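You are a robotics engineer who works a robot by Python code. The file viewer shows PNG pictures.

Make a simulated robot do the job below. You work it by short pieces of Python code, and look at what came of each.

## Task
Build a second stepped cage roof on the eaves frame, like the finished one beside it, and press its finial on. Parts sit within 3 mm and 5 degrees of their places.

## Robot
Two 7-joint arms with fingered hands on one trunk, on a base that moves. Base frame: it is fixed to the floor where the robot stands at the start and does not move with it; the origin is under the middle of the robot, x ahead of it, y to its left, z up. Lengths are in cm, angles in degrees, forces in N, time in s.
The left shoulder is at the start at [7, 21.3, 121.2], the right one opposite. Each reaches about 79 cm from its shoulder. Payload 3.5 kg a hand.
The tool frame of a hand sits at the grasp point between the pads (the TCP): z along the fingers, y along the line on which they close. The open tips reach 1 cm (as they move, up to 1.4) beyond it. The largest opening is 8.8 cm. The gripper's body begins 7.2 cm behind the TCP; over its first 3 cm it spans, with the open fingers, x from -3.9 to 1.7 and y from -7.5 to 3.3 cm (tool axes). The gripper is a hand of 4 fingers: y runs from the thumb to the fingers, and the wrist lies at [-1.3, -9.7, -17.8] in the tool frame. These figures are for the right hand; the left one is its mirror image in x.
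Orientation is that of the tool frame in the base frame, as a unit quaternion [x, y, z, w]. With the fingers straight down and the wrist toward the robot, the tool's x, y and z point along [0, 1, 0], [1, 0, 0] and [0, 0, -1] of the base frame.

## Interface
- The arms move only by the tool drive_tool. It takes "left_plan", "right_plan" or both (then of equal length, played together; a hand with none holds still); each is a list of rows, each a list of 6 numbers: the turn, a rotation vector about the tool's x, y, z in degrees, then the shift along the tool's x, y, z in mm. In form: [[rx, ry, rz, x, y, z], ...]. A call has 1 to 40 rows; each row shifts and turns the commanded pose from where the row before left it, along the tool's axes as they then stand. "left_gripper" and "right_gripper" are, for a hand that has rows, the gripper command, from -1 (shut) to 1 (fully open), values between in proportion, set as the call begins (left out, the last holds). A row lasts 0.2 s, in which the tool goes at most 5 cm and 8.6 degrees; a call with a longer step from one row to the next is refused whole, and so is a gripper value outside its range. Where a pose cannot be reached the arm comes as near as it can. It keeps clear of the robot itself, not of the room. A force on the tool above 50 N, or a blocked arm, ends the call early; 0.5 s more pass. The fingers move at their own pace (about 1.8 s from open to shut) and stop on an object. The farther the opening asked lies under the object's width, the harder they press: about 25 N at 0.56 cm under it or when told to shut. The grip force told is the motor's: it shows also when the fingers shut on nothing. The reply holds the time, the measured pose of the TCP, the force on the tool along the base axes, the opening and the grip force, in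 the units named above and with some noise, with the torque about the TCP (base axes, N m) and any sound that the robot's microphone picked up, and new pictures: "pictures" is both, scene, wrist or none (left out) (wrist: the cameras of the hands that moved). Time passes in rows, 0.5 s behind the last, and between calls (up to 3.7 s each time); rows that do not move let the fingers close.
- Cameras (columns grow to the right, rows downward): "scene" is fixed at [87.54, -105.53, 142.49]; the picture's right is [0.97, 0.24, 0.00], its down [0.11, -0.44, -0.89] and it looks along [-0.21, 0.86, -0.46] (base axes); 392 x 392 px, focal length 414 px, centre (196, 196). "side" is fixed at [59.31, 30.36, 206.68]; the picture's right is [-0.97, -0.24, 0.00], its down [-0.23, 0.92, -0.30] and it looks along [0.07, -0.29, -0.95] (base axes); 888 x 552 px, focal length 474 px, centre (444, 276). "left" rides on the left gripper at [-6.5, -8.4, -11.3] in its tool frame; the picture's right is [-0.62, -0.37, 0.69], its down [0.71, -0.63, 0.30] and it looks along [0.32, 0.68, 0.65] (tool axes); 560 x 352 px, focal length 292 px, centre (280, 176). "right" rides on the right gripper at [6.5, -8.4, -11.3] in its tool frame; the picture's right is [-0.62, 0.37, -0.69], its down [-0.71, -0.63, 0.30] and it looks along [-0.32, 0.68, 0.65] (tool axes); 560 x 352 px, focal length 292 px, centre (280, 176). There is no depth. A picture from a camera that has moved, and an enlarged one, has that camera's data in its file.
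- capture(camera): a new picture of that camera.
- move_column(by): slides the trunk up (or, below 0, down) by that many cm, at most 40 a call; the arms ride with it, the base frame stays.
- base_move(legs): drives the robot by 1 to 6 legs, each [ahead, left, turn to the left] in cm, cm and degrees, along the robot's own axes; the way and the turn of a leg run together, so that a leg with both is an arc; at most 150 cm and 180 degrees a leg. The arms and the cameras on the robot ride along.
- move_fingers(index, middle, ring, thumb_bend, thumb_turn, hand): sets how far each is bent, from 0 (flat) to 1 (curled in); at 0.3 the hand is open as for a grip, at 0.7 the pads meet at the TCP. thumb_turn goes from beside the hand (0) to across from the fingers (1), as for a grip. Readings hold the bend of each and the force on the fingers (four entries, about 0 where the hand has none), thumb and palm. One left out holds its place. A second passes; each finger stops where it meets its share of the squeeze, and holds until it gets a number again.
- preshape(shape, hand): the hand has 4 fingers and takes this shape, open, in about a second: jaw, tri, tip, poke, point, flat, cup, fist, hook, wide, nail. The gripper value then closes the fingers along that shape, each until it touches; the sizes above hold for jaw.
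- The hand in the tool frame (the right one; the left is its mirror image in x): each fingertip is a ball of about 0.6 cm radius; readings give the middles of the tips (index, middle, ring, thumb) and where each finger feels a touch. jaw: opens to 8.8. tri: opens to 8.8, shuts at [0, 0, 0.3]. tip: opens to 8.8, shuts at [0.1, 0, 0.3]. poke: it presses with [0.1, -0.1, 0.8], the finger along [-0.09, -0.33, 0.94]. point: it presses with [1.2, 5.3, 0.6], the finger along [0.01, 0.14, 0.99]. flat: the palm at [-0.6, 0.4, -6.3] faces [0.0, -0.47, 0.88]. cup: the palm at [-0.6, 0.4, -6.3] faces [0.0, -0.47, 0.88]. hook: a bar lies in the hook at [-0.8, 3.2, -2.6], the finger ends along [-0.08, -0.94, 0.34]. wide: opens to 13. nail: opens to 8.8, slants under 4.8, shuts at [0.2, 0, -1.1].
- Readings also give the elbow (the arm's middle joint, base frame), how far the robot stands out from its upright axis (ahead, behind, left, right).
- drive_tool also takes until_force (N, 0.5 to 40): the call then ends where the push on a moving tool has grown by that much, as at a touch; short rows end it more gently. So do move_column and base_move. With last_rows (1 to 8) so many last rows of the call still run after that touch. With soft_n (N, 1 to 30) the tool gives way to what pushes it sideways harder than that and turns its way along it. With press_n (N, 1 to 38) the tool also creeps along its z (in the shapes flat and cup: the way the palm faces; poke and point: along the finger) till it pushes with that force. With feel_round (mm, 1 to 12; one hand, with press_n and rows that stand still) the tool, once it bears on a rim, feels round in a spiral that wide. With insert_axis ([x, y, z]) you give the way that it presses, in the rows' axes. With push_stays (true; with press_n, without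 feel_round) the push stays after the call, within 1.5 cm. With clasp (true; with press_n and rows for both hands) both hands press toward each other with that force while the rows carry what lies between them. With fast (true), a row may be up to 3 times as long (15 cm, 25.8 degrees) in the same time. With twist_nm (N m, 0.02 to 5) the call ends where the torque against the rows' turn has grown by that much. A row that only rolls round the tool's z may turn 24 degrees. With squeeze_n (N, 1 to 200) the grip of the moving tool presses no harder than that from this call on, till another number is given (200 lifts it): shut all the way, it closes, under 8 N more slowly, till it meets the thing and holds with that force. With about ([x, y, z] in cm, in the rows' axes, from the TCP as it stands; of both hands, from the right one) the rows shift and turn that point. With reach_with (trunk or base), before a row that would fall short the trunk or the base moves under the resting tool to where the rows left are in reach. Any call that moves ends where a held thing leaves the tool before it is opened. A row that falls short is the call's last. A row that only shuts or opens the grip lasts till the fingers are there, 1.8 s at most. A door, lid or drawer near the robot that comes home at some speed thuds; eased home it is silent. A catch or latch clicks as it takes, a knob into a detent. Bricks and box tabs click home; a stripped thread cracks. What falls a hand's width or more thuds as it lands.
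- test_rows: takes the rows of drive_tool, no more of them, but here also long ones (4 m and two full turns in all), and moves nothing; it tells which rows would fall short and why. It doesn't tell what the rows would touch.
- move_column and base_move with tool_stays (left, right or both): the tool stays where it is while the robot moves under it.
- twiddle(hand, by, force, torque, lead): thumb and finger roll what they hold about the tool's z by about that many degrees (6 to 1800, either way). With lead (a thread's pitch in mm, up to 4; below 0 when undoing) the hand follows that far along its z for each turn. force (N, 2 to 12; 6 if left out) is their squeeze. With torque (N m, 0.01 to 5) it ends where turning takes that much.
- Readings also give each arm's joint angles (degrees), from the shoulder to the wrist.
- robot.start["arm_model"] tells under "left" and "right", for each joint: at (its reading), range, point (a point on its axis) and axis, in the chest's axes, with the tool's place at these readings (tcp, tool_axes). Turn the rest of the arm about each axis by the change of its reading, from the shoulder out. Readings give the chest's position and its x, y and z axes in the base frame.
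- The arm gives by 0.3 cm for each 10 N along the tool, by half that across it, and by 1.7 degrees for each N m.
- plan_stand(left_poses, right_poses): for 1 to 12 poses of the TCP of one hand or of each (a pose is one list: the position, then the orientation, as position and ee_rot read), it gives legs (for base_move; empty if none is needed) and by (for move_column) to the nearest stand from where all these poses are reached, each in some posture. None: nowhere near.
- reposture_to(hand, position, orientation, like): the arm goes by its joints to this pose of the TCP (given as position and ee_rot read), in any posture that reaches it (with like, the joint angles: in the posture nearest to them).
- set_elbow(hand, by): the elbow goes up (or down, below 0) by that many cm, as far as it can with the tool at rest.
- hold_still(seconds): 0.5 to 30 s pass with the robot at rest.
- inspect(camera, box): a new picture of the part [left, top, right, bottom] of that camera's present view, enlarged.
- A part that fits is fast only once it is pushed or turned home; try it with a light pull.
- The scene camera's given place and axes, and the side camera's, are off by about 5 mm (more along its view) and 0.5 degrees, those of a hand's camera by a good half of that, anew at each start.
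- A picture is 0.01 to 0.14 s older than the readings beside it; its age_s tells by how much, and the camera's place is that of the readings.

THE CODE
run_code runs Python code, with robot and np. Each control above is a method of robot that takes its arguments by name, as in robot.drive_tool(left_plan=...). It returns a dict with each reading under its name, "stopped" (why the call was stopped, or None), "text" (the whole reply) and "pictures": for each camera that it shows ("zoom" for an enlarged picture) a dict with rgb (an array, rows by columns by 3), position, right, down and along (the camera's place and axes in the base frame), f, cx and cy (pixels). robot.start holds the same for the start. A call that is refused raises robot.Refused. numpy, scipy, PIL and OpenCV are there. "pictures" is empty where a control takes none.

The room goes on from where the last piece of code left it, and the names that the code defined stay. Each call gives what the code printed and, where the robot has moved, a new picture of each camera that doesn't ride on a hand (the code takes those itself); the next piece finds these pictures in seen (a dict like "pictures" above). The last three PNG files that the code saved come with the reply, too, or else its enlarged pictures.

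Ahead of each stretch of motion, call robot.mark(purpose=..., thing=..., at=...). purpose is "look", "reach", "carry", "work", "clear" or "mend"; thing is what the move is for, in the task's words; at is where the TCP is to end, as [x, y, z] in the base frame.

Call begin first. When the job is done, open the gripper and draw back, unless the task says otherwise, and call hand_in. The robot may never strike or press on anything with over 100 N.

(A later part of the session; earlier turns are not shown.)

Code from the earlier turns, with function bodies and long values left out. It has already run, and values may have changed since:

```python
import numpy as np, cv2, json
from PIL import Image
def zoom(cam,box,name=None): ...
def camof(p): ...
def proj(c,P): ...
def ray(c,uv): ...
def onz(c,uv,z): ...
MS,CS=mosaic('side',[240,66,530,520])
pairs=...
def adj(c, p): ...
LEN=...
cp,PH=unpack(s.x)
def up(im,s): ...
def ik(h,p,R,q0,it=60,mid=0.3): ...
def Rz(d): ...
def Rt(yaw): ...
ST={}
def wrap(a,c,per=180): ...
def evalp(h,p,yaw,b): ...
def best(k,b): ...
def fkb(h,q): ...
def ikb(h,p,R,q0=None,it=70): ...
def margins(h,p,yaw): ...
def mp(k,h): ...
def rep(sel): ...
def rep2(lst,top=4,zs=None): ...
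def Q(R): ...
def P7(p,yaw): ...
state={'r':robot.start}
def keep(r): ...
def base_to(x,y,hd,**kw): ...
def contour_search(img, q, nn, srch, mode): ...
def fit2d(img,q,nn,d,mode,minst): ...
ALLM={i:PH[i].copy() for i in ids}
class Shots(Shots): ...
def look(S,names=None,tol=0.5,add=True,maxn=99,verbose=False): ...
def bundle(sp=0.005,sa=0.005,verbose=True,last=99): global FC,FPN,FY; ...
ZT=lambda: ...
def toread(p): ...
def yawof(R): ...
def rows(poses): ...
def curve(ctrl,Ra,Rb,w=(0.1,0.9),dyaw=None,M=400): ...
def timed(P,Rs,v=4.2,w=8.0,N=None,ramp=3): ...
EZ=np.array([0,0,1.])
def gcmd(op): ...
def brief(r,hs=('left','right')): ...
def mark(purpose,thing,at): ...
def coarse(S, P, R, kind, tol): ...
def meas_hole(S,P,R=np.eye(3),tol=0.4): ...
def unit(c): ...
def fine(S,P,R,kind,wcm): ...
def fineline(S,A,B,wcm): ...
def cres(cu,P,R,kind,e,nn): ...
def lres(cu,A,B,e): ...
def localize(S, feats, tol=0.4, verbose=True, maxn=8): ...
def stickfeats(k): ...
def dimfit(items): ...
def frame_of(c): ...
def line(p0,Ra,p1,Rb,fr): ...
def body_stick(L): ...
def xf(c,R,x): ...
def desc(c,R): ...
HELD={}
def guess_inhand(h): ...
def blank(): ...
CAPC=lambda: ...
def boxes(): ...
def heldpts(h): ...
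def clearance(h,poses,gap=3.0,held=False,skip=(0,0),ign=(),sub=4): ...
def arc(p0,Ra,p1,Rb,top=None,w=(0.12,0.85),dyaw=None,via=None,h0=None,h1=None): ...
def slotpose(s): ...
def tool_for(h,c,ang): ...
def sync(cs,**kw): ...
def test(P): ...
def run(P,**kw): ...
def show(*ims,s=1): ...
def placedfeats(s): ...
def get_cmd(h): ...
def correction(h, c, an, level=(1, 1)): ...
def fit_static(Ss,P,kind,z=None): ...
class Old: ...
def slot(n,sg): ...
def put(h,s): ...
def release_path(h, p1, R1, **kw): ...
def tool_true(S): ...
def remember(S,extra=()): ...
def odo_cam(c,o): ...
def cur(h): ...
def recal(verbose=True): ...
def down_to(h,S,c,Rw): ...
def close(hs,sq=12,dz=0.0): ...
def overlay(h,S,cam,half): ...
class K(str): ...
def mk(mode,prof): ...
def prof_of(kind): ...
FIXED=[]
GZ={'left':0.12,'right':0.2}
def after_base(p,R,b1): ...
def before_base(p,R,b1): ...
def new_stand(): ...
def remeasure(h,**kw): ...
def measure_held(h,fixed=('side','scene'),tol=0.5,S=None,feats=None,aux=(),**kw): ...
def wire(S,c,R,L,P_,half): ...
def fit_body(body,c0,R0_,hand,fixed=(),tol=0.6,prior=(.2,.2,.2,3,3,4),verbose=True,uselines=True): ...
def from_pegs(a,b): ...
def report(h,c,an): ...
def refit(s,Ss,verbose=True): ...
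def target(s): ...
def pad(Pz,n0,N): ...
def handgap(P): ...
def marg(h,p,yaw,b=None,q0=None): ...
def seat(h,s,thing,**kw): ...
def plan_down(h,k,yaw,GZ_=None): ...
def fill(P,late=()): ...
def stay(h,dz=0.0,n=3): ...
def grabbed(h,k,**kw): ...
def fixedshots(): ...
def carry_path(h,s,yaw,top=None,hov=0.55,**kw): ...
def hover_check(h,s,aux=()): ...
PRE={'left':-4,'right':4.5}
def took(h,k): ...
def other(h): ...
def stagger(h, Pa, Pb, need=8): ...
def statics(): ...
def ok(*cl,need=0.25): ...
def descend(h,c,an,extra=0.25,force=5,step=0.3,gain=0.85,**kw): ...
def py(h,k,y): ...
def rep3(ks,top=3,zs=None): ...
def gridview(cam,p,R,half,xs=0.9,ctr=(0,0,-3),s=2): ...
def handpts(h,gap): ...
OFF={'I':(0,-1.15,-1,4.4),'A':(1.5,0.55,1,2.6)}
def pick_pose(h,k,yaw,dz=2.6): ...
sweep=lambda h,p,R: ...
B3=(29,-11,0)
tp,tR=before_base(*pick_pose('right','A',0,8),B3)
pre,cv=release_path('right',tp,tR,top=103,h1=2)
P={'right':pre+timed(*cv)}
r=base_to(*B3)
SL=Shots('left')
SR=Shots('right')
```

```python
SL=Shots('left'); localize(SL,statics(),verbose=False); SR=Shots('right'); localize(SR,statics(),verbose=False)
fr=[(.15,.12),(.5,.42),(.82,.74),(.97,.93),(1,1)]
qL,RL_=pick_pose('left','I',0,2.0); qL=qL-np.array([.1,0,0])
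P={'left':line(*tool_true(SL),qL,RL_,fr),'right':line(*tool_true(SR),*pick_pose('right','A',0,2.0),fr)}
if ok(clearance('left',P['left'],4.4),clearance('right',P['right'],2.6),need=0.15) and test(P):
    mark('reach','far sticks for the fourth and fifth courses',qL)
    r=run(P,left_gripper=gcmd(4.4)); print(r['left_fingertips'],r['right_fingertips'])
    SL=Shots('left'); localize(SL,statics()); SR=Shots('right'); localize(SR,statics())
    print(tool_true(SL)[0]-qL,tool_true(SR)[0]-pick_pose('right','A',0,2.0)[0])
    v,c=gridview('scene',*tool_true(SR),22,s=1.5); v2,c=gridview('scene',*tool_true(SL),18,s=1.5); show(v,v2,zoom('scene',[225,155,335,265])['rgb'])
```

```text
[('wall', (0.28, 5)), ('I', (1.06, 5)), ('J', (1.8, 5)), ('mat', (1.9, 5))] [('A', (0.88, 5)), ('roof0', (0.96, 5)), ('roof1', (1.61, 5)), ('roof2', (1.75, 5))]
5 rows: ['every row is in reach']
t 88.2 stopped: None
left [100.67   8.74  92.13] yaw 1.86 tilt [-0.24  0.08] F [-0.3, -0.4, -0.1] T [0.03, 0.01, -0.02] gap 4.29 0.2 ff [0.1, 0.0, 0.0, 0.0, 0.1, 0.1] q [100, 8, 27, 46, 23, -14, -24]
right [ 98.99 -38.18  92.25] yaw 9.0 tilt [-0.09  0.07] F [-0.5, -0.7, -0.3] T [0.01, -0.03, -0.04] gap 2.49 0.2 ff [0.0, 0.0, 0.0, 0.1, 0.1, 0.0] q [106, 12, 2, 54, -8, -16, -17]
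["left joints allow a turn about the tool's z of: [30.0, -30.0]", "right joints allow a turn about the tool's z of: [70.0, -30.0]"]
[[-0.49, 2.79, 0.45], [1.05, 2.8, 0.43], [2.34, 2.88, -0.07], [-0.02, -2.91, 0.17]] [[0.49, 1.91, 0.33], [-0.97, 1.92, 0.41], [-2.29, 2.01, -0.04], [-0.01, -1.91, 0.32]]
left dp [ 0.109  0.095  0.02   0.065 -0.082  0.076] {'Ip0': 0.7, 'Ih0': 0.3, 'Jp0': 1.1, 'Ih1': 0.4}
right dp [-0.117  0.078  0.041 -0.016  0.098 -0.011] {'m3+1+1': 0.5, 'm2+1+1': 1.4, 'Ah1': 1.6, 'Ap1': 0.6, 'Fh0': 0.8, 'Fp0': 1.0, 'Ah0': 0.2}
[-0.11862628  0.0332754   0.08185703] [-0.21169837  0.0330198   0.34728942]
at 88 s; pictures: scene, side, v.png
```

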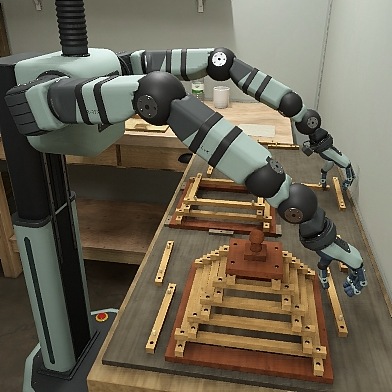

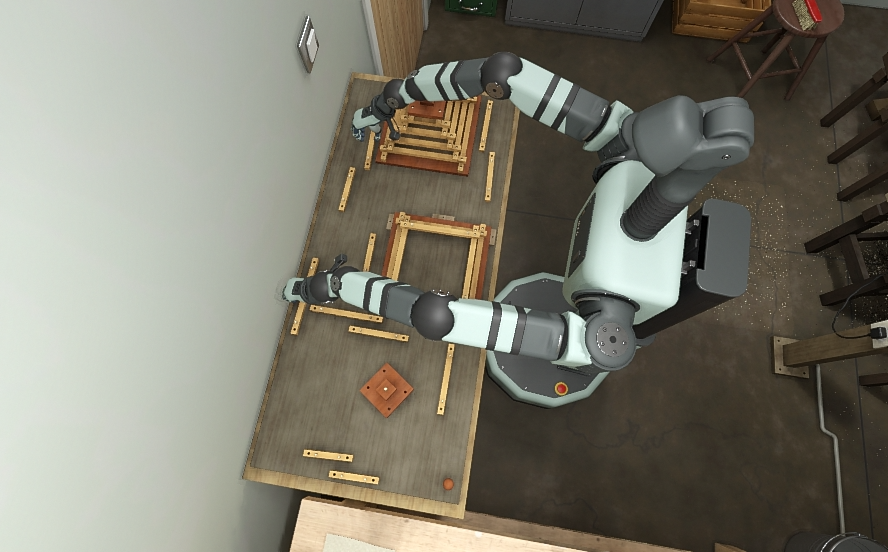

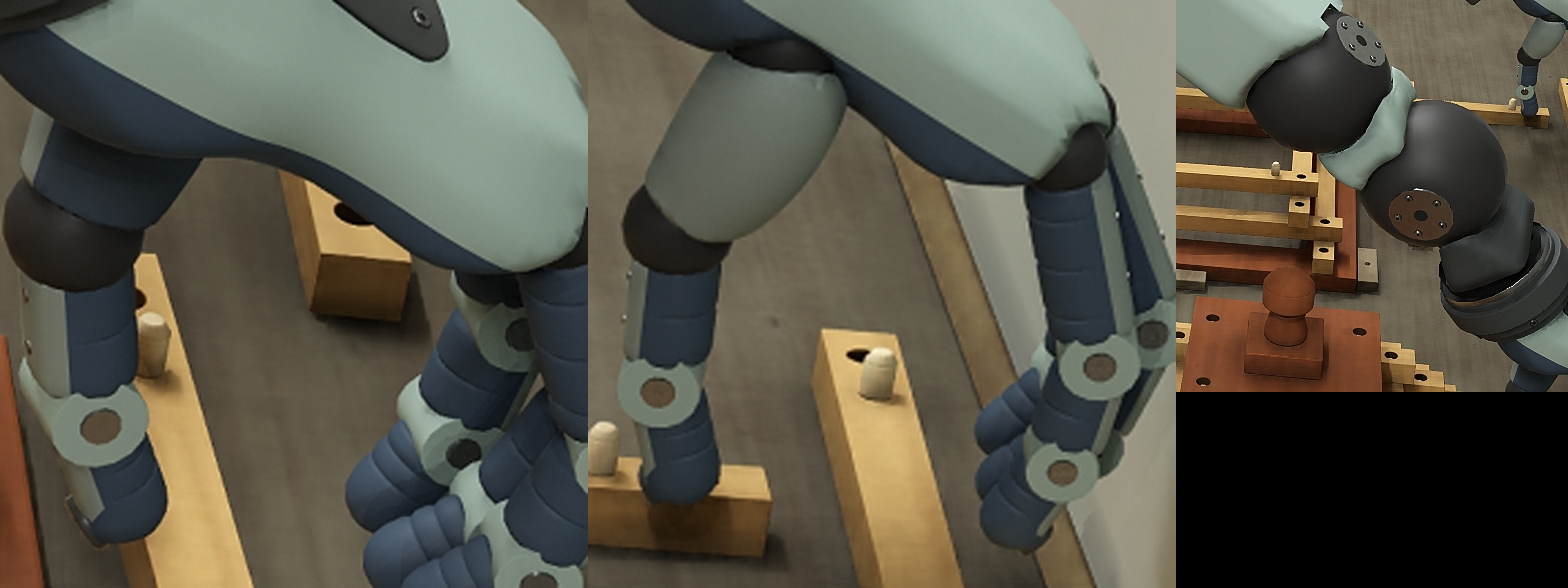

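```python
def toolpts(S,half,s,pts,x=0):
    p,R=tool_true(S); v,c=gridview('scene',p,R,half,s=s); o=[]
    for u in pts:
        d=ray(c,np.array(u,float)/s); t=((p+R[:,0]*x)-c['position'])@R[:,0]/(d@R[:,0]); o.append((R.T@(c['position']+t*d-p))[1:].round(2).tolist())
    return o
print('thumb R',toolpts(SR,22,1.5,[(168,500),(110,548),(66,500),(35,420),(22,365)]))
print('fingers L',toolpts(SL,18,1.5,[(975-588,420)],2.3),toolpts(SL,18,1.5,[(976-588,490)],1.0),toolpts(SL,18,1.5,[(980-588,520)],-.5),toolpts(SL,18,1.5,[(1175-588,330)],1.0))
p,R=tool_true(SR); print('A centre in tool',R.T@(ST['A']['c']-p)); p,R=tool_true(SL); print('I centre in tool',R.T@(ST['I']['c']-p))
# far edge of the finished roof's frame from the first mosaic
cS=adj(CS,cp['side']); S0=Old('side',MS,CS)
for y in(-35,-38,-41,-44):
    xs=np.linspace(95.2,97,181); u=proj(cS,np.stack([xs,np.full_like(xs,y),np.full_like(xs,90.1)],1))-.5
    pr=cv2.remap(MS,u[None,:,0].astype(np.float32),u[None,:,1].astype(np.float32),cv2.INTER_LINEAR)[0].astype(float); d=pr[:,0]-pr[:,2]
    e=xs[np.nonzero(d>(d[:20].mean()+d[-20:].mean())/2)[0].max()]; a=ST['A']['c'][0]+(y-ST['A']['c'][1])/np.tan(np.radians(ST['A']['ang']))-0.7; print(y,round(e,2),round(a-e,2))
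blank()
```

```text
thumb R [[-1.2, 0.72], [-1.89, 1.65], [-2.62, 0.83], [-3.25, -0.56], [-3.55, -1.52]]
fingers L [[2.27, 0.25]] [[2.29, 1.03]] [[2.21, 0.92]] [[5.1, -2.36]]
A centre in tool [-1.0487473  -0.43995822  2.34853581]
I centre in tool [-0.01841931  1.36792603  2.08134804]
-35 95.86 1.44
-38 96.08 1.63
-41 96.35 1.78
-44 96.59 1.95
at 88 s; pictures: v.png
```

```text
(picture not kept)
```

```python
pL,RL=tool_true(SL); pR,RR=tool_true(SR)
OFF['I']=(0,-1.25,-1,4.4); qL,RL1=pick_pose('left','I',0,0.17)
OFF['A']=(0.2,0.42,1,2.6); q1,RR1=pick_pose('right','A',0,0.72); OFF['A']=(0.2,0.7,1,2.6); q2,_=pick_pose('right','A',0,0.28)
PRr=[(pR,RR),(np.array([q1[0],q1[1],pR[2]-0.4]),RR1),(q1+EZ*.75,RR1),(q1+EZ*.35,RR1),(q1,RR1),((q1+q2)/2+np.array([.05,0,0]),RR1),(q2,RR1)]
P={'left':line(pL,RL,qL,RL1,[(1,.2),(1,.42),(1,.62),(1,.8),(1,.92),(1,1)]),'right':PRr}
print(clearance('left',P['left'],4.4,ign=('mat',)),clearance('right',P['right'],2.5,ign=('mat','A','roof0')))
if test(P):
    mark('reach','far sticks for the fourth and fifth courses',qL)
    r=run(P,until_force=4); print(r.get('left_touch'),r.get('right_touch'))
    SL=Shots('left'); localize(SL,FIXED+stickfeats('J')+stickfeats('I'),verbose=False); SR=Shots('right'); localize(SR,FIXED+stickfeats('F'),verbose=False)
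    print(tool_true(SL)[0]-qL,tool_true(SR)[0]-q2)
    v,c=gridview('scene',*tool_true(SR),22,ctr=(0,0,-1),s=1.2); v2,c=gridview('scene',*tool_true(SL),18,ctr=(0,0,-1),s=1.2); show(v,v2)
```

```text
[('I', (0.22, 4)), ('wall', (0.28, 1)), ('J', (1.37, 5)), ('Jpeg', (1.71, 5))] [('roofcap', (0.93, 6)), ('roof8', (0.95, 6)), ('roof1', (1.07, 4)), ('roof6', (1.24, 6))]
6 rows: ['every row is in reach']
t 90.2 stopped: None
left [100.77   8.83  90.31] yaw 2.35 tilt [ 0.09 -0.4 ] F [-0.3, 0.1, 2.2] T [-0.02, -0.07, -0.03] gap 4.27 0.1 ff [0.2, 2.4, 0.0, 0.1, 0.0, 0.1] q [97, 7, 27, 43, 21, -13, -24]
right [ 99.41 -38.9   90.26] yaw 9.0 tilt [-0.09  0.07] F [-0.2, 0.1, 2.3] T [0.02, -0.02, -0.03] gap 2.59 0.0 ff [0.8, 0.0, 0.0, 0.0, 0.8, 0.0] q [101, 13, 3, 48, -9, -18, -17]
["left joints allow a turn about the tool's z of: [30.0, -30.0]", "right joints allow a turn about the tool's z of: [60.0, -20.0]"]
[None, [0.79, 2.79, 0.97], None, None] [[0.82, 2.04, 1.0], None, None, [0.29, -2.21, 1.01]]
[0.01534588 0.07013583 0.04815643] [-0.01893612  0.05736304 -0.02831466]
at 90 s; pictures: scene, side, v.png
```

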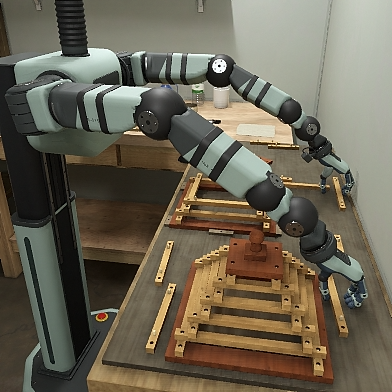

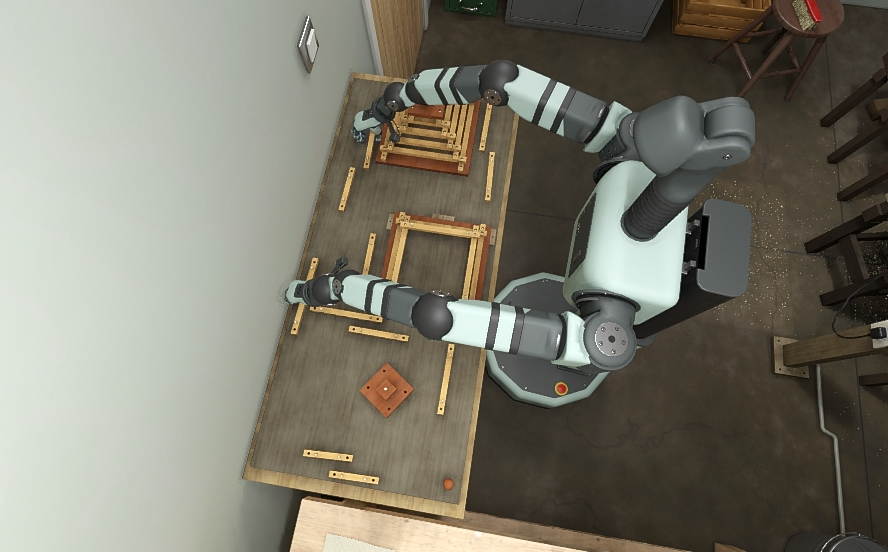

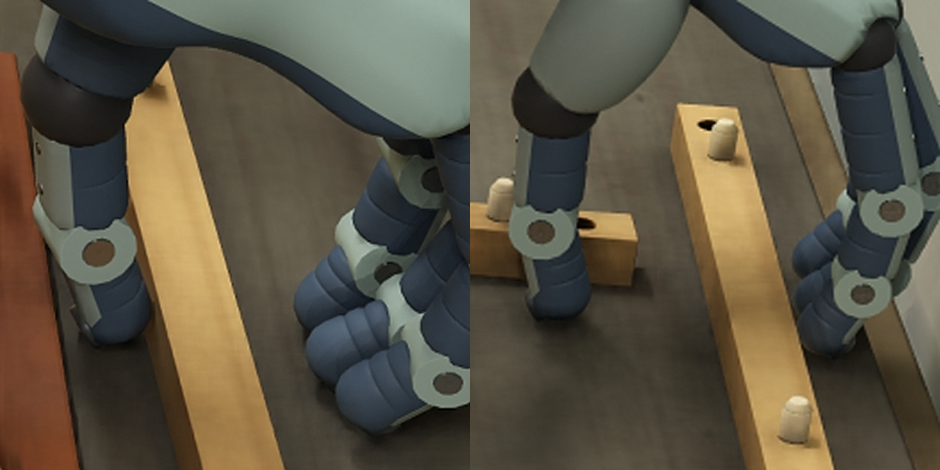

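```python
r=keep(robot.drive_tool(left_plan=[[0,0,0,0,0,-1.2],[0,0,0,0,1.5,0],[0,0,0,0,2,0],[0]*6,[0]*6,[0]*6],right_plan=[[0,0,0,0,0,-1.3]]+[[0]*6]*5,left_gripper=-1,right_gripper=-1,squeeze_n=10)); brief(r)
grabbed('left','I'); grabbed('right','A'); show(HELD['left']['S'].base,HELD['right']['S'].base)
```

```text
t 92.5 stopped: None
left [101.07   8.76  90.26] yaw 2.19 tilt [-0.07 -0.41] F [0.0, -0.9, 1.9] T [-0.02, 0.0, -0.02] gap 0.6 10.0 ff [7.1, 1.1, 2.6, 0.0, 11.1, 0.0] q [97, 7, 27, 42, 21, -15, -24]
right [ 99.36 -38.89  90.27] yaw 9.0 tilt [-0.09  0.07] F [0.4, 0.0, 0.1] T [0.01, -0.01, -0.01] gap 0.98 9.6 ff [6.1, 2.0, 1.4, 0.1, 9.5, 0.0] q [101, 13, 3, 48, -9, -17, -17]
["left joints allow a turn about the tool's z of: [30.0, -30.0]", "right joints allow a turn about the tool's z of: [60.0, -20.0]"]
  left tips [[-0.5, 0.57, 0.43], [0.96, 0.63, 0.25], [2.41, 0.6, 0.1], [0.0, -1.48, 0.33]] touch [[-0.47, 0.33, 0.39], [0.95, 0.26, 0.17], [2.34, 0.24, 0.11], [0.01, -1.1, 0.26]]
  fit leh+ leh- lep- sih+ sih- sip+ sip- sch- scp- | lines 25 static 2 med 0.43 sd [0.005 0.004 0.012 0.09  0.213 0.034] dp [ 0.02  0.01 -0.06  0.09 -0.09 -0.05]
  left I c [100.603   8.74   90.075] yaw 94.07 pitch -0.02 roll 0.75 | in hand [ 0.08 -0.45  0.35] [ 0.8  0.4 -1.8]
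  right tips [[0.48, 0.96, 0.33], [-0.84, 0.91, 0.32], [-2.31, 0.86, -0.05], [0.11, -1.19, 0.23]] touch [[0.53, 0.72, 0.25], [-0.75, 0.48, 0.25], [-2.32, 0.37, -0.06], [0.03, -0.78, 0.19]]
  fit rih+ rih- rip+ sih+ sip+ sch- scp- | lines 21 static 3 med 0.56 sd [0.003 0.005 0.006 0.045 0.186 0.027] dp [ 0.04 -0.   -0.08  0.12 -0.02  0.1 ]
  right A c [ 99.144 -39.131  90.099] yaw 92.81 pitch -0.03 roll 0.24 | in hand [-0.22 -0.09  0.19] [ 0.3 -0.1  6.2]
at 93 s; pictures: scene, side, v.png
```

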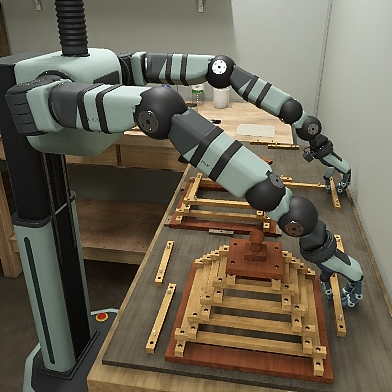

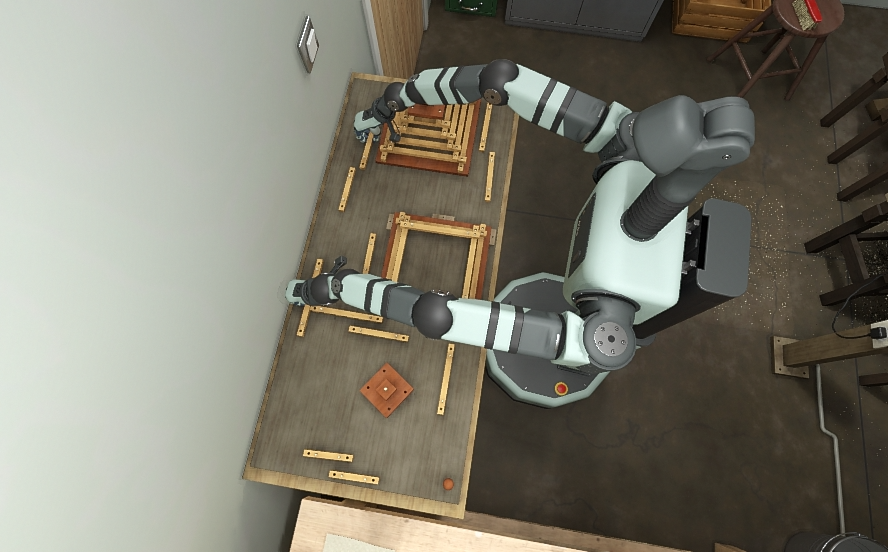

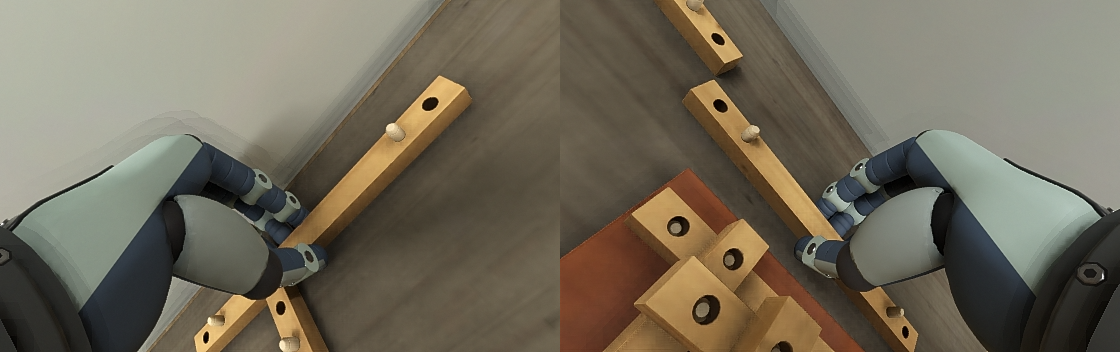

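```python
F=fixedshots(); refit(3,F); refit(-3,F)
p,R=get_cmd('left'); c,an=target(4); HELD['left']['yaw']=-88; tp,tR=tool_for('left',c+EZ*(0.92+0.55),an)
P={'left':timed(*arc(p,R,tp,tR,top=102,w=(0.25,0.9)))}
if ok(clearance('left',P['left'],1.0,True,(1.5,0))) and test(P):
    mark('carry','second stick of the fourth course',tp)
    r=run(P); print(r['left_fingertips']); hover_check('left',4)
blank()
```

```text
s3 sih- sch- moved [-0.03 -0.01 -0.   -0.   -0.01 -0.27] | off ideal [-0.01  0.06 -0.01] -0.22 res 0.9
  s-3 sih- sip+ sch+ sch- scp+ moved [-0.02 -0.04 -0.    0.    0.01 -0.15] | off ideal [-0.02 -0.03 -0.  ] -0.06 res 1.1
[('s3peg', (0.55, 18)), ('s-3peg', (0.55, 18)), ('J', (0.71, 2)), ('wall', (0.98, 2))]
18 rows: ['every row is in reach']
t 97.2 stopped: None
left [71.33  0.66 96.6 ] yaw -86.78 tilt [-0.33 -0.58] F [0.1, -0.8, 0.6] T [0.06, -0.01, 0.0] gap 0.46 10.6 ff [7.5, 0.7, 3.1, 0.1, 11.3, 0.0] q [132, 29, 19, 115, -5, -23, -93]
["left joints allow a turn about the tool's z of: [110.0, -290.0]"]
[[-0.51, 0.65, 0.37], [0.91, 0.7, 0.29], [2.32, 0.5, -0.02], [0.0, -1.48, 0.33]]
  fit leh+ leh- lep+ lep- sih+ sih- sip+ sip- sch- | lines 22 static 7 med 0.82 sd [0.004 0.003 0.007 0.187 0.042 0.022] dp [-0.09 -0.18  0.13 -0.13 -0.   -0.1 ]
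  left I c [71.351  1.02  96.268] yaw 7.80 pitch 1.65 roll 0.75 | in hand [ 0.09 -0.42  0.39] [ 1.4  2.  -4.6]
  s3 sih+ sih- sip+ sch- moved [-0.02 -0.01  0.    0.   -0.01  0.1 ] | off ideal [-0.02  0.06 -0.  ] -0.12 res 12.8
  s-3 sih+ sih- sch- leh+ leh- lep+ moved [-0.01 -0.   -0.   -0.    0.    0.03] | off ideal [-0.02 -0.03 -0.  ] -0.03 res 21.1
  ends (along,across,up): [[0.08, 0.44, 1.66], [0.11, -0.44, 1.14]]
at 97 s; pictures: scene, side, v.png
```

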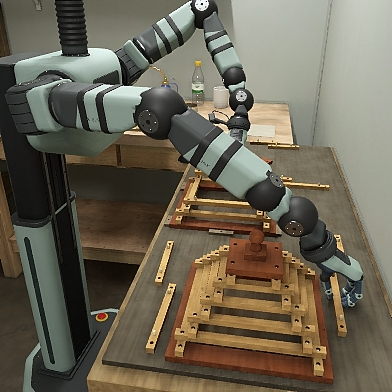

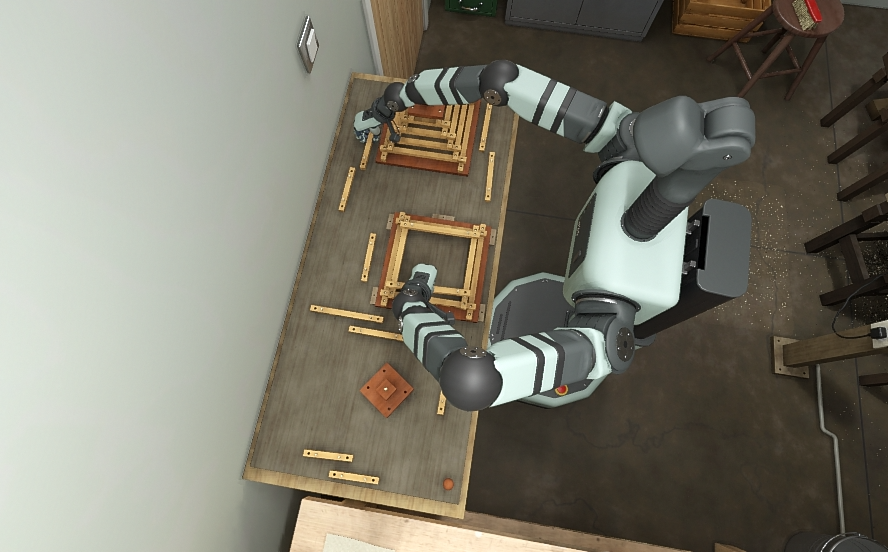

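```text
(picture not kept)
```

```python
def align(h,s,gap=0.22,**kw):
    c,an=target(s); p,R,p1,R1=correction(h,c+EZ*(0.92+gap),an,level=(0,1))
    r=run({h:line(p,R,p1,R1,[(.55,.5),(1,1)])},**kw); print(r[h+'_fingertips']); measure_held(h,tol=0.7); return report(h,c,an)
e=align('left',4,squeeze_n=8); blank()
```

```text
t 98.2 stopped: None
left [71.11  0.56 96.41] yaw -89.63 tilt [-1.83 -0.93] F [-0.7, -0.1, 0.2] T [0.01, 0.02, 0.03] gap 0.51 8.3 ff [5.7, 0.5, 3.3, 0.0, 9.4, 0.0] q [130, 28, 19, 112, -6, -26, -94]
["left joints allow a turn about the tool's z of: [110.0, -300.0]"]
[[-0.58, 0.69, 0.47], [0.85, 0.81, 0.27], [2.33, 0.52, 0.14], [0.0, -1.48, 0.33]]
  fit leh+ leh- lep+ lep- sih+ sih- sip+ sip- sch- | lines 23 static 7 med 0.81 sd [0.004 0.003 0.008 0.187 0.039 0.021] dp [ 0.04 -0.14  0.02  0.   -0.07  0.04]
  left I c [71.286  0.847 95.997] yaw 3.71 pitch -0.36 roll 0.44 | in hand [ 0.09 -0.44  0.38] [ 1.2  1.4 -3.3]
  ends (along,across,up): [[0.02, -0.37, 1.07], [0.02, 0.04, 1.18]]
at 98 s; pictures: scene, side, v.png
```

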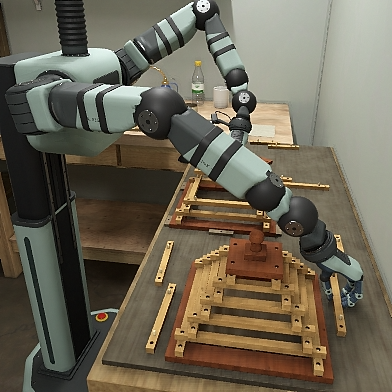

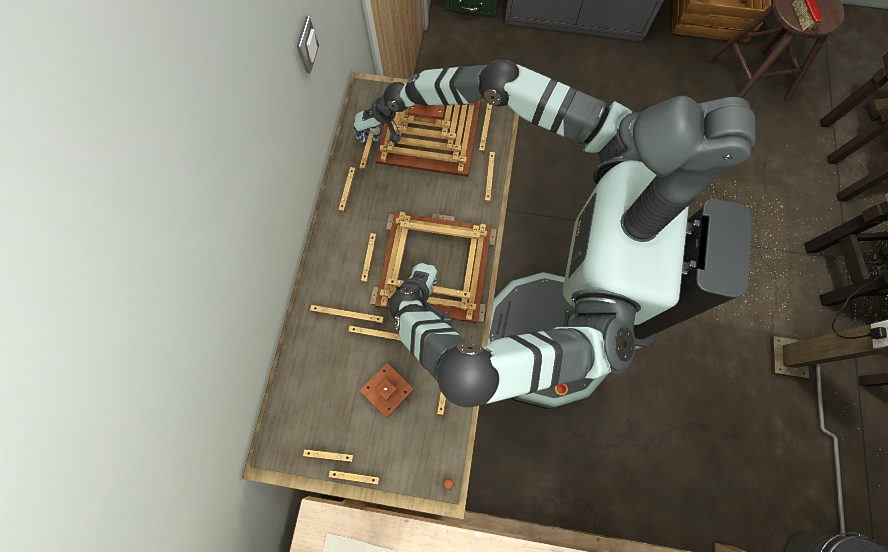

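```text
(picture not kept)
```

```python
e=seat('left',4,'press the second stick of the fourth course onto its pegs',force=4); print(state['r']['left_fingertips']); blank()
```

```text
t 100.2 stopped: stopped in row 6 (left hand): the force on the tool changed by as much as was asked; the commanded pose now lies on the row's line, as far along as the tool got
left [71.2   0.56 95.2 ] yaw -88.37 tilt [-1.59 -1.06] F [1.6, -0.1, 1.7] T [0.01, 0.0, -0.02] gap 0.53 8.0 ff [5.9, 0.8, 3.1, 0.0, 10.1, 0.1] q [128, 28, 19, 112, -6, -24, -94]
["left joints allow a turn about the tool's z of: [110.0, -300.0]", "stopped in row 6 (left hand): the force on the tool changed by as much as was asked; the commanded pose now lies on the row's line, as far along as the tool got"]
  fit leh+ leh- lep+ lep- sih+ sih- sip+ sip- sch- | lines 22 static 7 med 0.84 sd [0.004 0.003 0.008 0.192 0.041 0.021] dp [ 0.07  0.    0.06 -0.02  0.04  0.02]
  left I c [71.322  1.025 94.868] yaw 5.05 pitch 0.01 roll -0.04 | in hand [ 0.11 -0.45  0.34] [ 1.   1.5 -3.4]
  ends (along,across,up): [[0.07, 0.02, -0.0], [0.07, 0.0, -0.0]]
[[-0.58, 0.69, 0.47], [0.99, 0.64, 0.27], [2.43, 0.52, -0.01], [0.0, -1.48, 0.33]]
at 100 s; pictures: scene, side, v.png
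```

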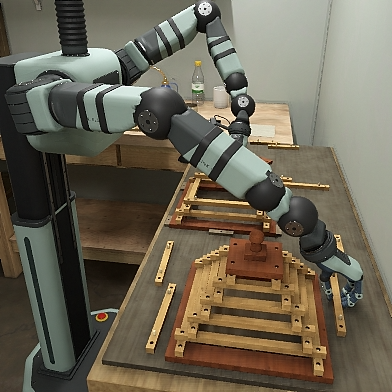

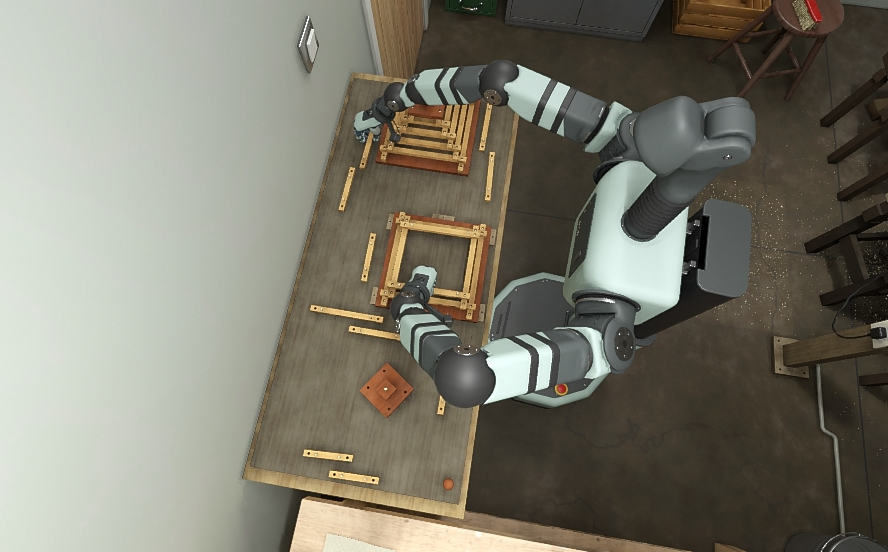

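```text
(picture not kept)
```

```python
put('left',4); F=fixedshots(); refit(-4,F)
def recheck(k,F):
    out=[]
    for i in pairs[k]:
        m=coarse(F[0],ALLM[i],np.eye(3),'hole',0.7); out.append(None if m is None else onz(unit(F[0].c),m['xy'],ZT()))
    d=[None if o is None else (o-ALLM[i])[:2].round(2).tolist() for o,i in zip(out,pairs[k])]; print(k,'moved',d)
    if all(o is not None for o in out) and abs(np.linalg.norm(out[0]-out[1])-LEN[k])<0.05 and np.abs(d).max()>0.03:
        for o,i in zip(out,pairs[k]): ALLM[i]=o
        a,b=out; ST[k]=dict(c=(a+b)/2,ang=np.degrees(np.arctan2(*(b-a)[1::-1])),L=LEN[k])
for k in 'JFHK': recheck(k,F)
rep3(['5-l','B','6-','N','6+','C','K','7-','7+']); rep3(['5-l','B','6-','N','6+','C','K','7+r','7-l'])
print(marg('left',slot(5,-1),0))
tp,tR=pick_pose('left','J',-90); pre,cv=release_path('left',tp,tR,top=100); PL=pre+timed(*cv)
PR=carry_path('right',5,10,top=105,via=[(92,-22,104)])
P=stagger('left',PL,PR,8)
good=ok(clearance('left',P['left'],3.0,False,(1.5,0)),clearance('right',P['right'],1.0,True,(1.5,0)),clearance('left',[(tp,tR),(tp-EZ*2.45,tR)],3.0,ign=('mat','J')),need=0) and test(P); print(handgap(P)); blank()
```

```text
s-4 sih+ sih- sip+ sip- sch- scp- moved [-0.09  0.06 -0.01  0.    0.03 -0.07] | off ideal [-0.05  0.04 -0.01] 0.34 res 2.3
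J moved [[-0.1, 0.01], [-0.09, -0.02]]
F moved [[0.0, -0.01], [0.0, -0.0]]
H moved [[0.0, -0.0], [-0.0, 0.0]]
K moved [[0.01, -0.03], None]
[ 22.5 -11.    0.  127. ] 18 {'5-l': 20, 'N': 17, 'C': 18, 'K': 18, '7-': 18}
[ 21. -11.  -4. 127.] 18 {'N': 18, 'K': 17, '7-': 17}
[ 21.  -9.  -4. 127.] 17 {'5-l': 20, 'N': 16, 'K': 21, '7-': 19}

[ 22.5 -11.    0.  127. ] 18 {'5-l': 20, 'N': 17, 'C': 18, 'K': 18, '7+r': 19}
[ 21.  -9.  -4. 127.] 17 {'5-l': 20, 'N': 16, 'K': 21, '7+r': 18}
[ 22.5  -9.    0.  127. ] 16 {'5-l': 17, 'N': 16, 'C': 19, '7+r': 21, '7-l': 20}

(6, [129, -10, 57, 137, 65, 23, 51])
[('s4', (1.39, 5)), ('s4peg', (1.53, 6)), ('J', (1.84, 15)), ('K', (1.98, 12))] [('s-4peg', (0.55, 15)), ('s4peg', (0.55, 15)), ('F', (1.33, 2)), ('s-4', (1.47, 15))] [('K', (1.03, 1)), ('Kpeg', (3.69, 1)), ('Jpeg', (3.7, 1)), ('cleat', (4.0, 1))]
15 rows: ['every row is in reach']
10.9
at 100 s; pictures: scene, side, v.png
```

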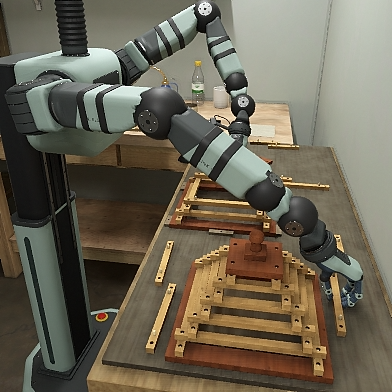

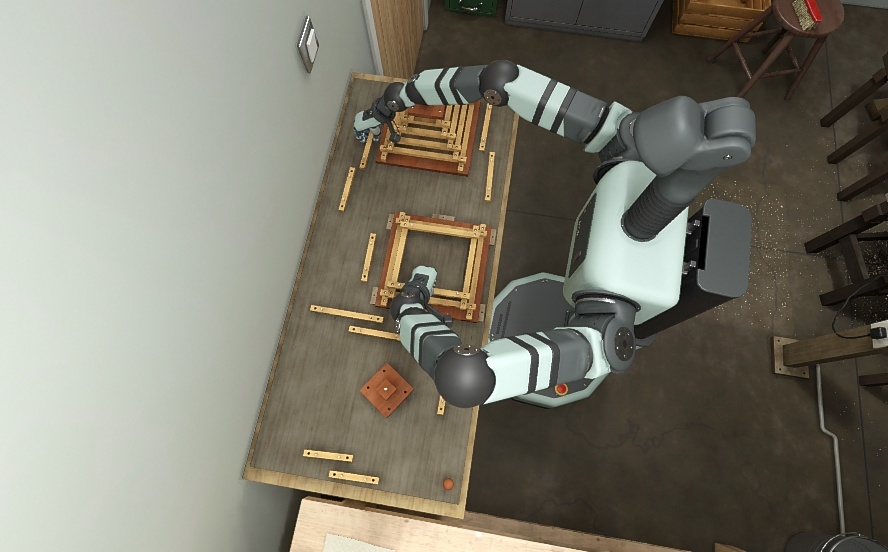

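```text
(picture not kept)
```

```python
mark('carry','first stick of the fifth course (left hand goes for the next one)',PR[-1][0])
r=run(P,left_gripper=gcmd(3.0),squeeze_n=10); print(r['right_fingertips']); e=hover_check('right',5); blank()
```

```text
t 103.8 stopped: stopped in row 15 (right hand): the held thing left the tool; the commanded pose is now the measured one
left [90.47 10.68 92.78] yaw -89.64 tilt [ 0.   -0.23] F [-0.3, 0.2, -0.4] T [0.04, 0.02, 0.02] gap 3.0 0.0 ff [0.0, 0.0, 0.0, 0.0, 0.0, 0.0] q [95, 21, 29, 37, -13, -69, -94]
right [79.19 -5.91 98.57] yaw 10.47 tilt [0.22 0.26] F [0.5, 0.0, -0.2] T [0.02, 0.02, 0.02] gap 0.0 3.0 ff [0.1, 0.1, 0.0, 0.0, 0.0, 0.0] q [132, -13, 42, 102, 34, 6, 12]
["left joints allow a turn about the tool's z of: [10.0, -160.0]", "right joints allow a turn about the tool's z of: [10.0, -150.0]", 'stopped in row 15 (right hand): the held thing left the tool; the commanded pose is now the measured one']
[[0.5, 0.52, 0.37], [-0.89, 0.36, 0.26], [-2.32, 0.32, 0.14], [0.02, -0.59, 0.24]]
Traceback (most recent call last):
  File "code83", line 3, in <module>
    r=run(P,left_gripper=gcmd(3.0),squeeze_n=10); print(r['right_fingertips']); e=hover_check('right',5); blank()
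                                                                                  ~~~~~~~~~~~^^^^^^^^^^^
  File "code53", line 7, in hover_check
    remeasure(h,aux=aux); F=HELD[h]['F']+[HELD[h]['S']]; n=abs(s); refit(n-1,F); refit(1-n,F); c,an=target(s); return report(h,c,an)
    ~~~~~~~~~^^^^^^^^^^^
  File "code42", line 10, in remeasure
    H=HELD[h]; e=Rot.from_matrix(H['R']@FLIP).as_rotvec(); g=guess_inhand(h)
                                                             ~~~~~~~~~~~~^^^
  File "code30", line 52, in guess_inhand
    t=state['r'].get(h+'_touch'); t=[np.array(v) for v in t[:3] if v is not None and not isinstance(v,str)]
                                                          ~^^^^
TypeError: 'NoneType' object is not subscriptable
at 104 s; pictures: scene, side
```

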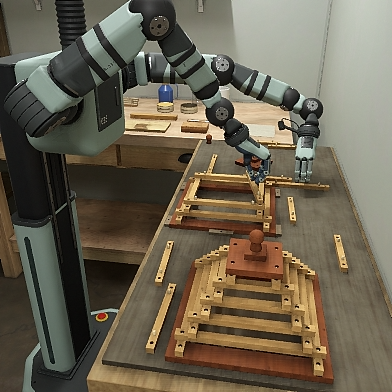

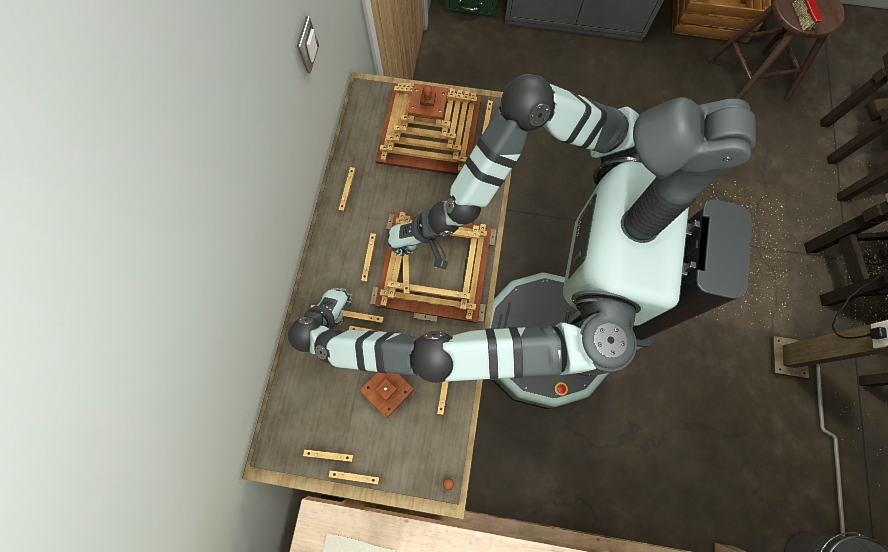

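```python
z1=zoom('scene',[215,150,295,230]); z2=zoom('side',[365,205,465,320]); SR=Shots('right')
Image.fromarray(np.vstack([np.hstack([up(z1['rgb'],552/392)[:552,:552],z2['rgb']]),np.pad(up(SR.base,1.7),((0,0),(0,1440-952),(0,0)))])).save('v.png')
```

```text
at 104 s; pictures: v.png
```

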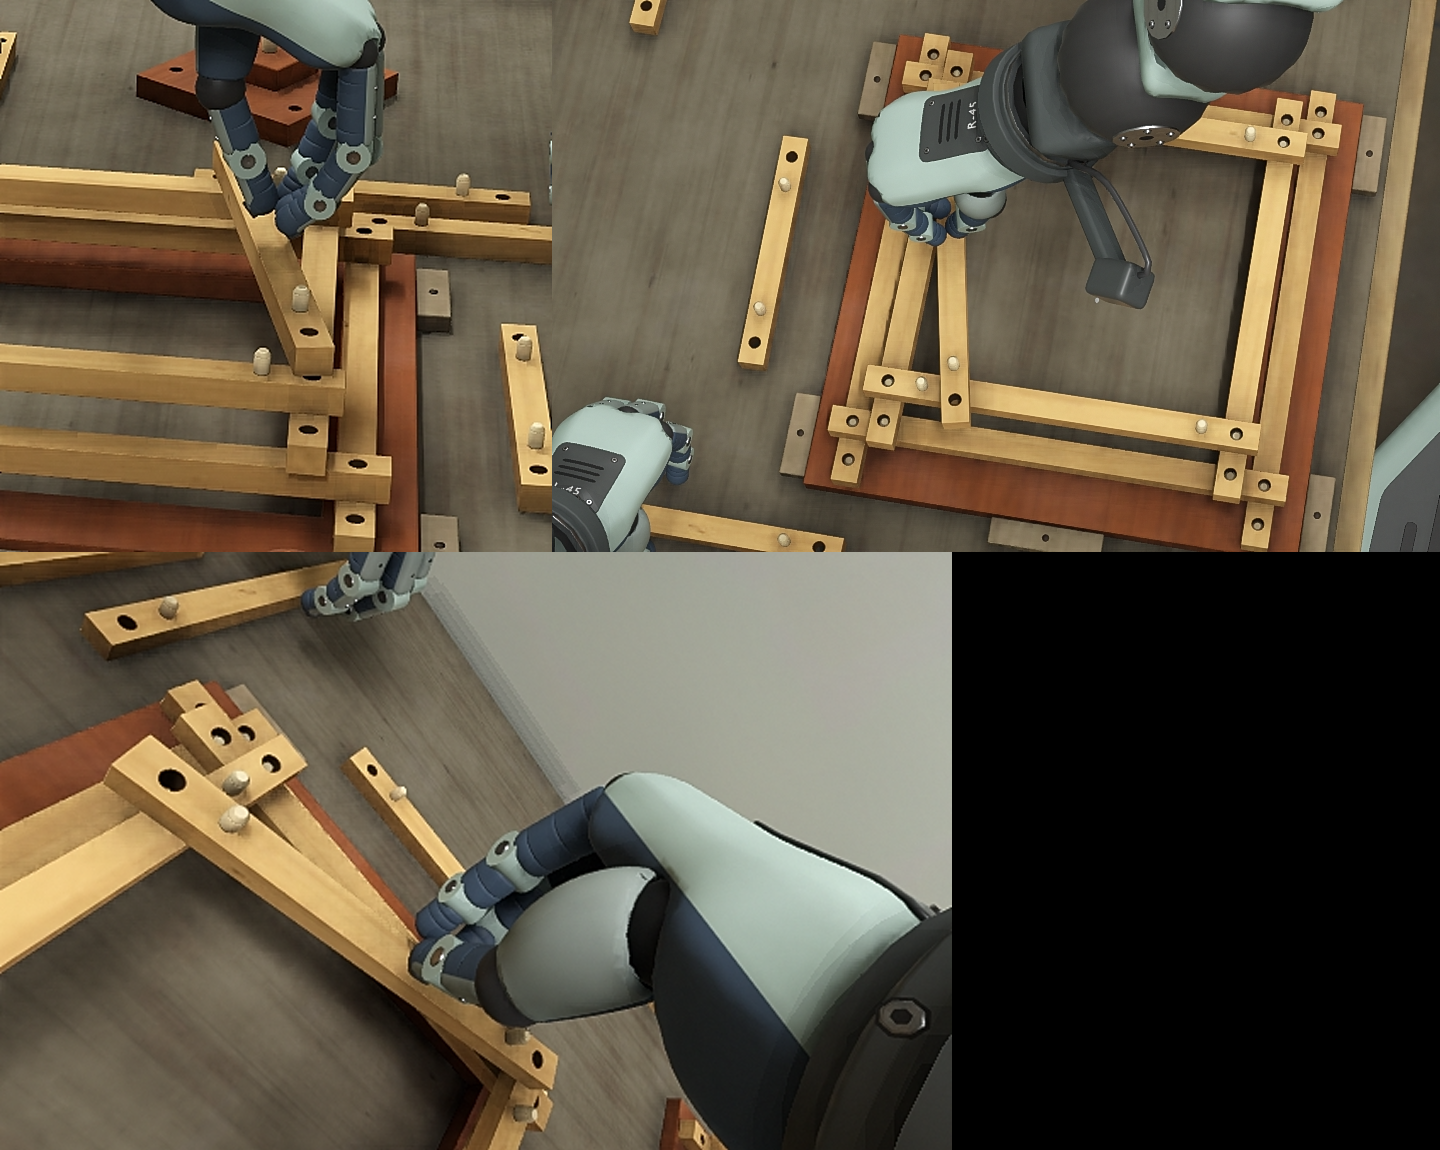

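```python
for p,R in P['right'][-7:]: print(p.round(1),round(yawof(R),1),clearance('right',[(p,R),(p,R)],1.0,True)[:2])
Aold=HELD.pop('right'); localize(SR,statics()); F=fixedshots()
c0=np.array([79.1,-6.0,96.07]); bodyA=body_stick(16.2)
h1=onz(F[0].c,(np.array([955-552,399.])-[Z_.get('cx',0) for Z_ in [dict(cx=0)]][0]),96.07) if False else None
cz=adj(camof(z2),cp['side']); a=onz(cz,np.array([955-552,399.]),96.07); cz=adj(camof(z1),cp['scene']); b=onz(cz,np.array([309,332.])*392/552,96.07); print(a,b,np.linalg.norm(a-b))
cA,RA=fit_body(bodyA,(a+b)/2,Rz(np.degrees(np.arctan2(*(a-b)[1::-1]))),SR,F,0.4); print(desc(cA,RA))
for s in(4,-4,3,-3): refit(s,F)
print(target(5)); blank()
```

```text
[ 87.7 -18.5 103.4] 10.2 [('s-4', (8.16, 1)), ('s3peg', (8.86, 1))]
[ 85.5 -15.2 103.3] 10.4 [('s-4', (7.3, 1)), ('s-4peg', (7.46, 1))]
[ 83.4 -12.  102.9] 10.5 [('s-4peg', (6.33, 1)), ('s-4', (6.63, 1))]
[ 81.1  -8.8 102. ] 10.6 [('s-4peg', (4.87, 1)), ('s4peg', (5.04, 1))]
[ 79.5  -6.6 100.2] 10.6 [('s-4peg', (3.06, 1)), ('s4peg', (3.06, 1))]
[79.2 -6.2 98.4] 10.6 [('s4peg', (1.2, 1)), ('s-4peg', (1.21, 1))]
[79.2 -6.2 97.7] 10.6 [('s-4peg', (0.55, 1)), ('s4peg', (0.55, 1))]
right dp [-0.017 -0.025 -0.196  0.046 -0.062 -0.004] {'Jh1': 0.1, 'Jp1': 0.4, 'Hh1': 0.2, 'Hp1': 0.2}
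[76.48610896  2.22238365 96.07      ] [ 81.20556945 -13.2340065   96.07      ] 16.16085714700136
  fit rih+ rih- rip+ rip- sih+ sip+ sch- scp- | lines 23 static 4 med 0.56 sd [0.004 0.006 0.008 0.071 0.16  0.024] dp [-0.04 -0.06 -0.21 -0.03 -0.02 -0.02]
c [78.846 -5.479 96.07 ] yaw 107.00 pitch 0.02 roll 0.01
  s4 sih+ sih- sip- sch- scp+ scp- moved [-0.03 -0.01 -0.01  0.    0.09 -0.06] | off ideal [ 0.03  0.02 -0.01] 0.27 res 11.1
  s-4 sih- sip- sch- scp+ scp- moved [ 0.    0.01  0.01  0.   -0.03  0.09] | off ideal [-0.05  0.05 -0.  ] 0.43 res 1.0
  s3 sih+ sih- sch- moved [ 0.01  0.02 -0.    0.    0.01 -0.07] | off ideal [-0.01  0.08 -0.01] -0.19 res 0.5
  s-3 sih+ sih- sch- moved [ 0.02  0.03  0.   -0.   -0.02 -0.14] | off ideal [ 0.   -0.01  0.  ] -0.17 res 0.7
(array([79.09512503, -6.40432182, 96.06062074]), np.float64(94.4633930902868))
at 104 s; pictures: v.png
```

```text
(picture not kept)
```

```python
ST['A']=dict(c=cA.copy(),ang=np.degrees(np.arctan2(RA[1,0],RA[0,0])),L=16.2)
print(clearance('right',[cur('right')]*2,8.8),clearance('left',[cur('left')]*2,8.8),clearance('left',[cur('left')]*2,6))
mark('mend','first stick of the fifth course, which slipped out',cur('right')[0])
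r=keep(robot.preshape(shape='tri',hand='right')); brief(r,['right']); print(r['right_fingertips'],r['right_bend'])
v,c=gridview('scene',*cur('right'),26,s=1.3); show(v,Shots('right').base)
```

```text
[('s3', (4.45, 1)), ('s1', (6.19, 1)), ('s4', (6.38, 1)), ('s-4', (6.63, 1))] [('K', (2.36, 1)), ('mat', (2.59, 1)), ('J', (4.14, 1)), ('H', (4.14, 1))] [('K', (2.2, 1)), ('mat', (2.6, 1)), ('J', (2.93, 1)), ('Kpeg', (4.17, 1))]
t 104.7 stopped: None
right [79.23 -5.93 98.55] yaw 10.47 tilt [0.22 0.26] F [-0.6, 0.1, -0.3] T [0.01, -0.03, 0.02] gap 8.08 0.1 ff [0.1, 0.0, 0.0, 0.0, 0.0, 0.0] q [132, -13, 42, 102, 34, 6, 12]
[[0.75, 4.6, 0.26], [-0.79, 4.52, 0.49], [-2.04, -0.8, -4.37], [-0.05, -4.7, 0.19]] [0.34, 0.34, 0.93, 0.33, 0.98]
at 105 s; pictures: scene, side, v.png
```

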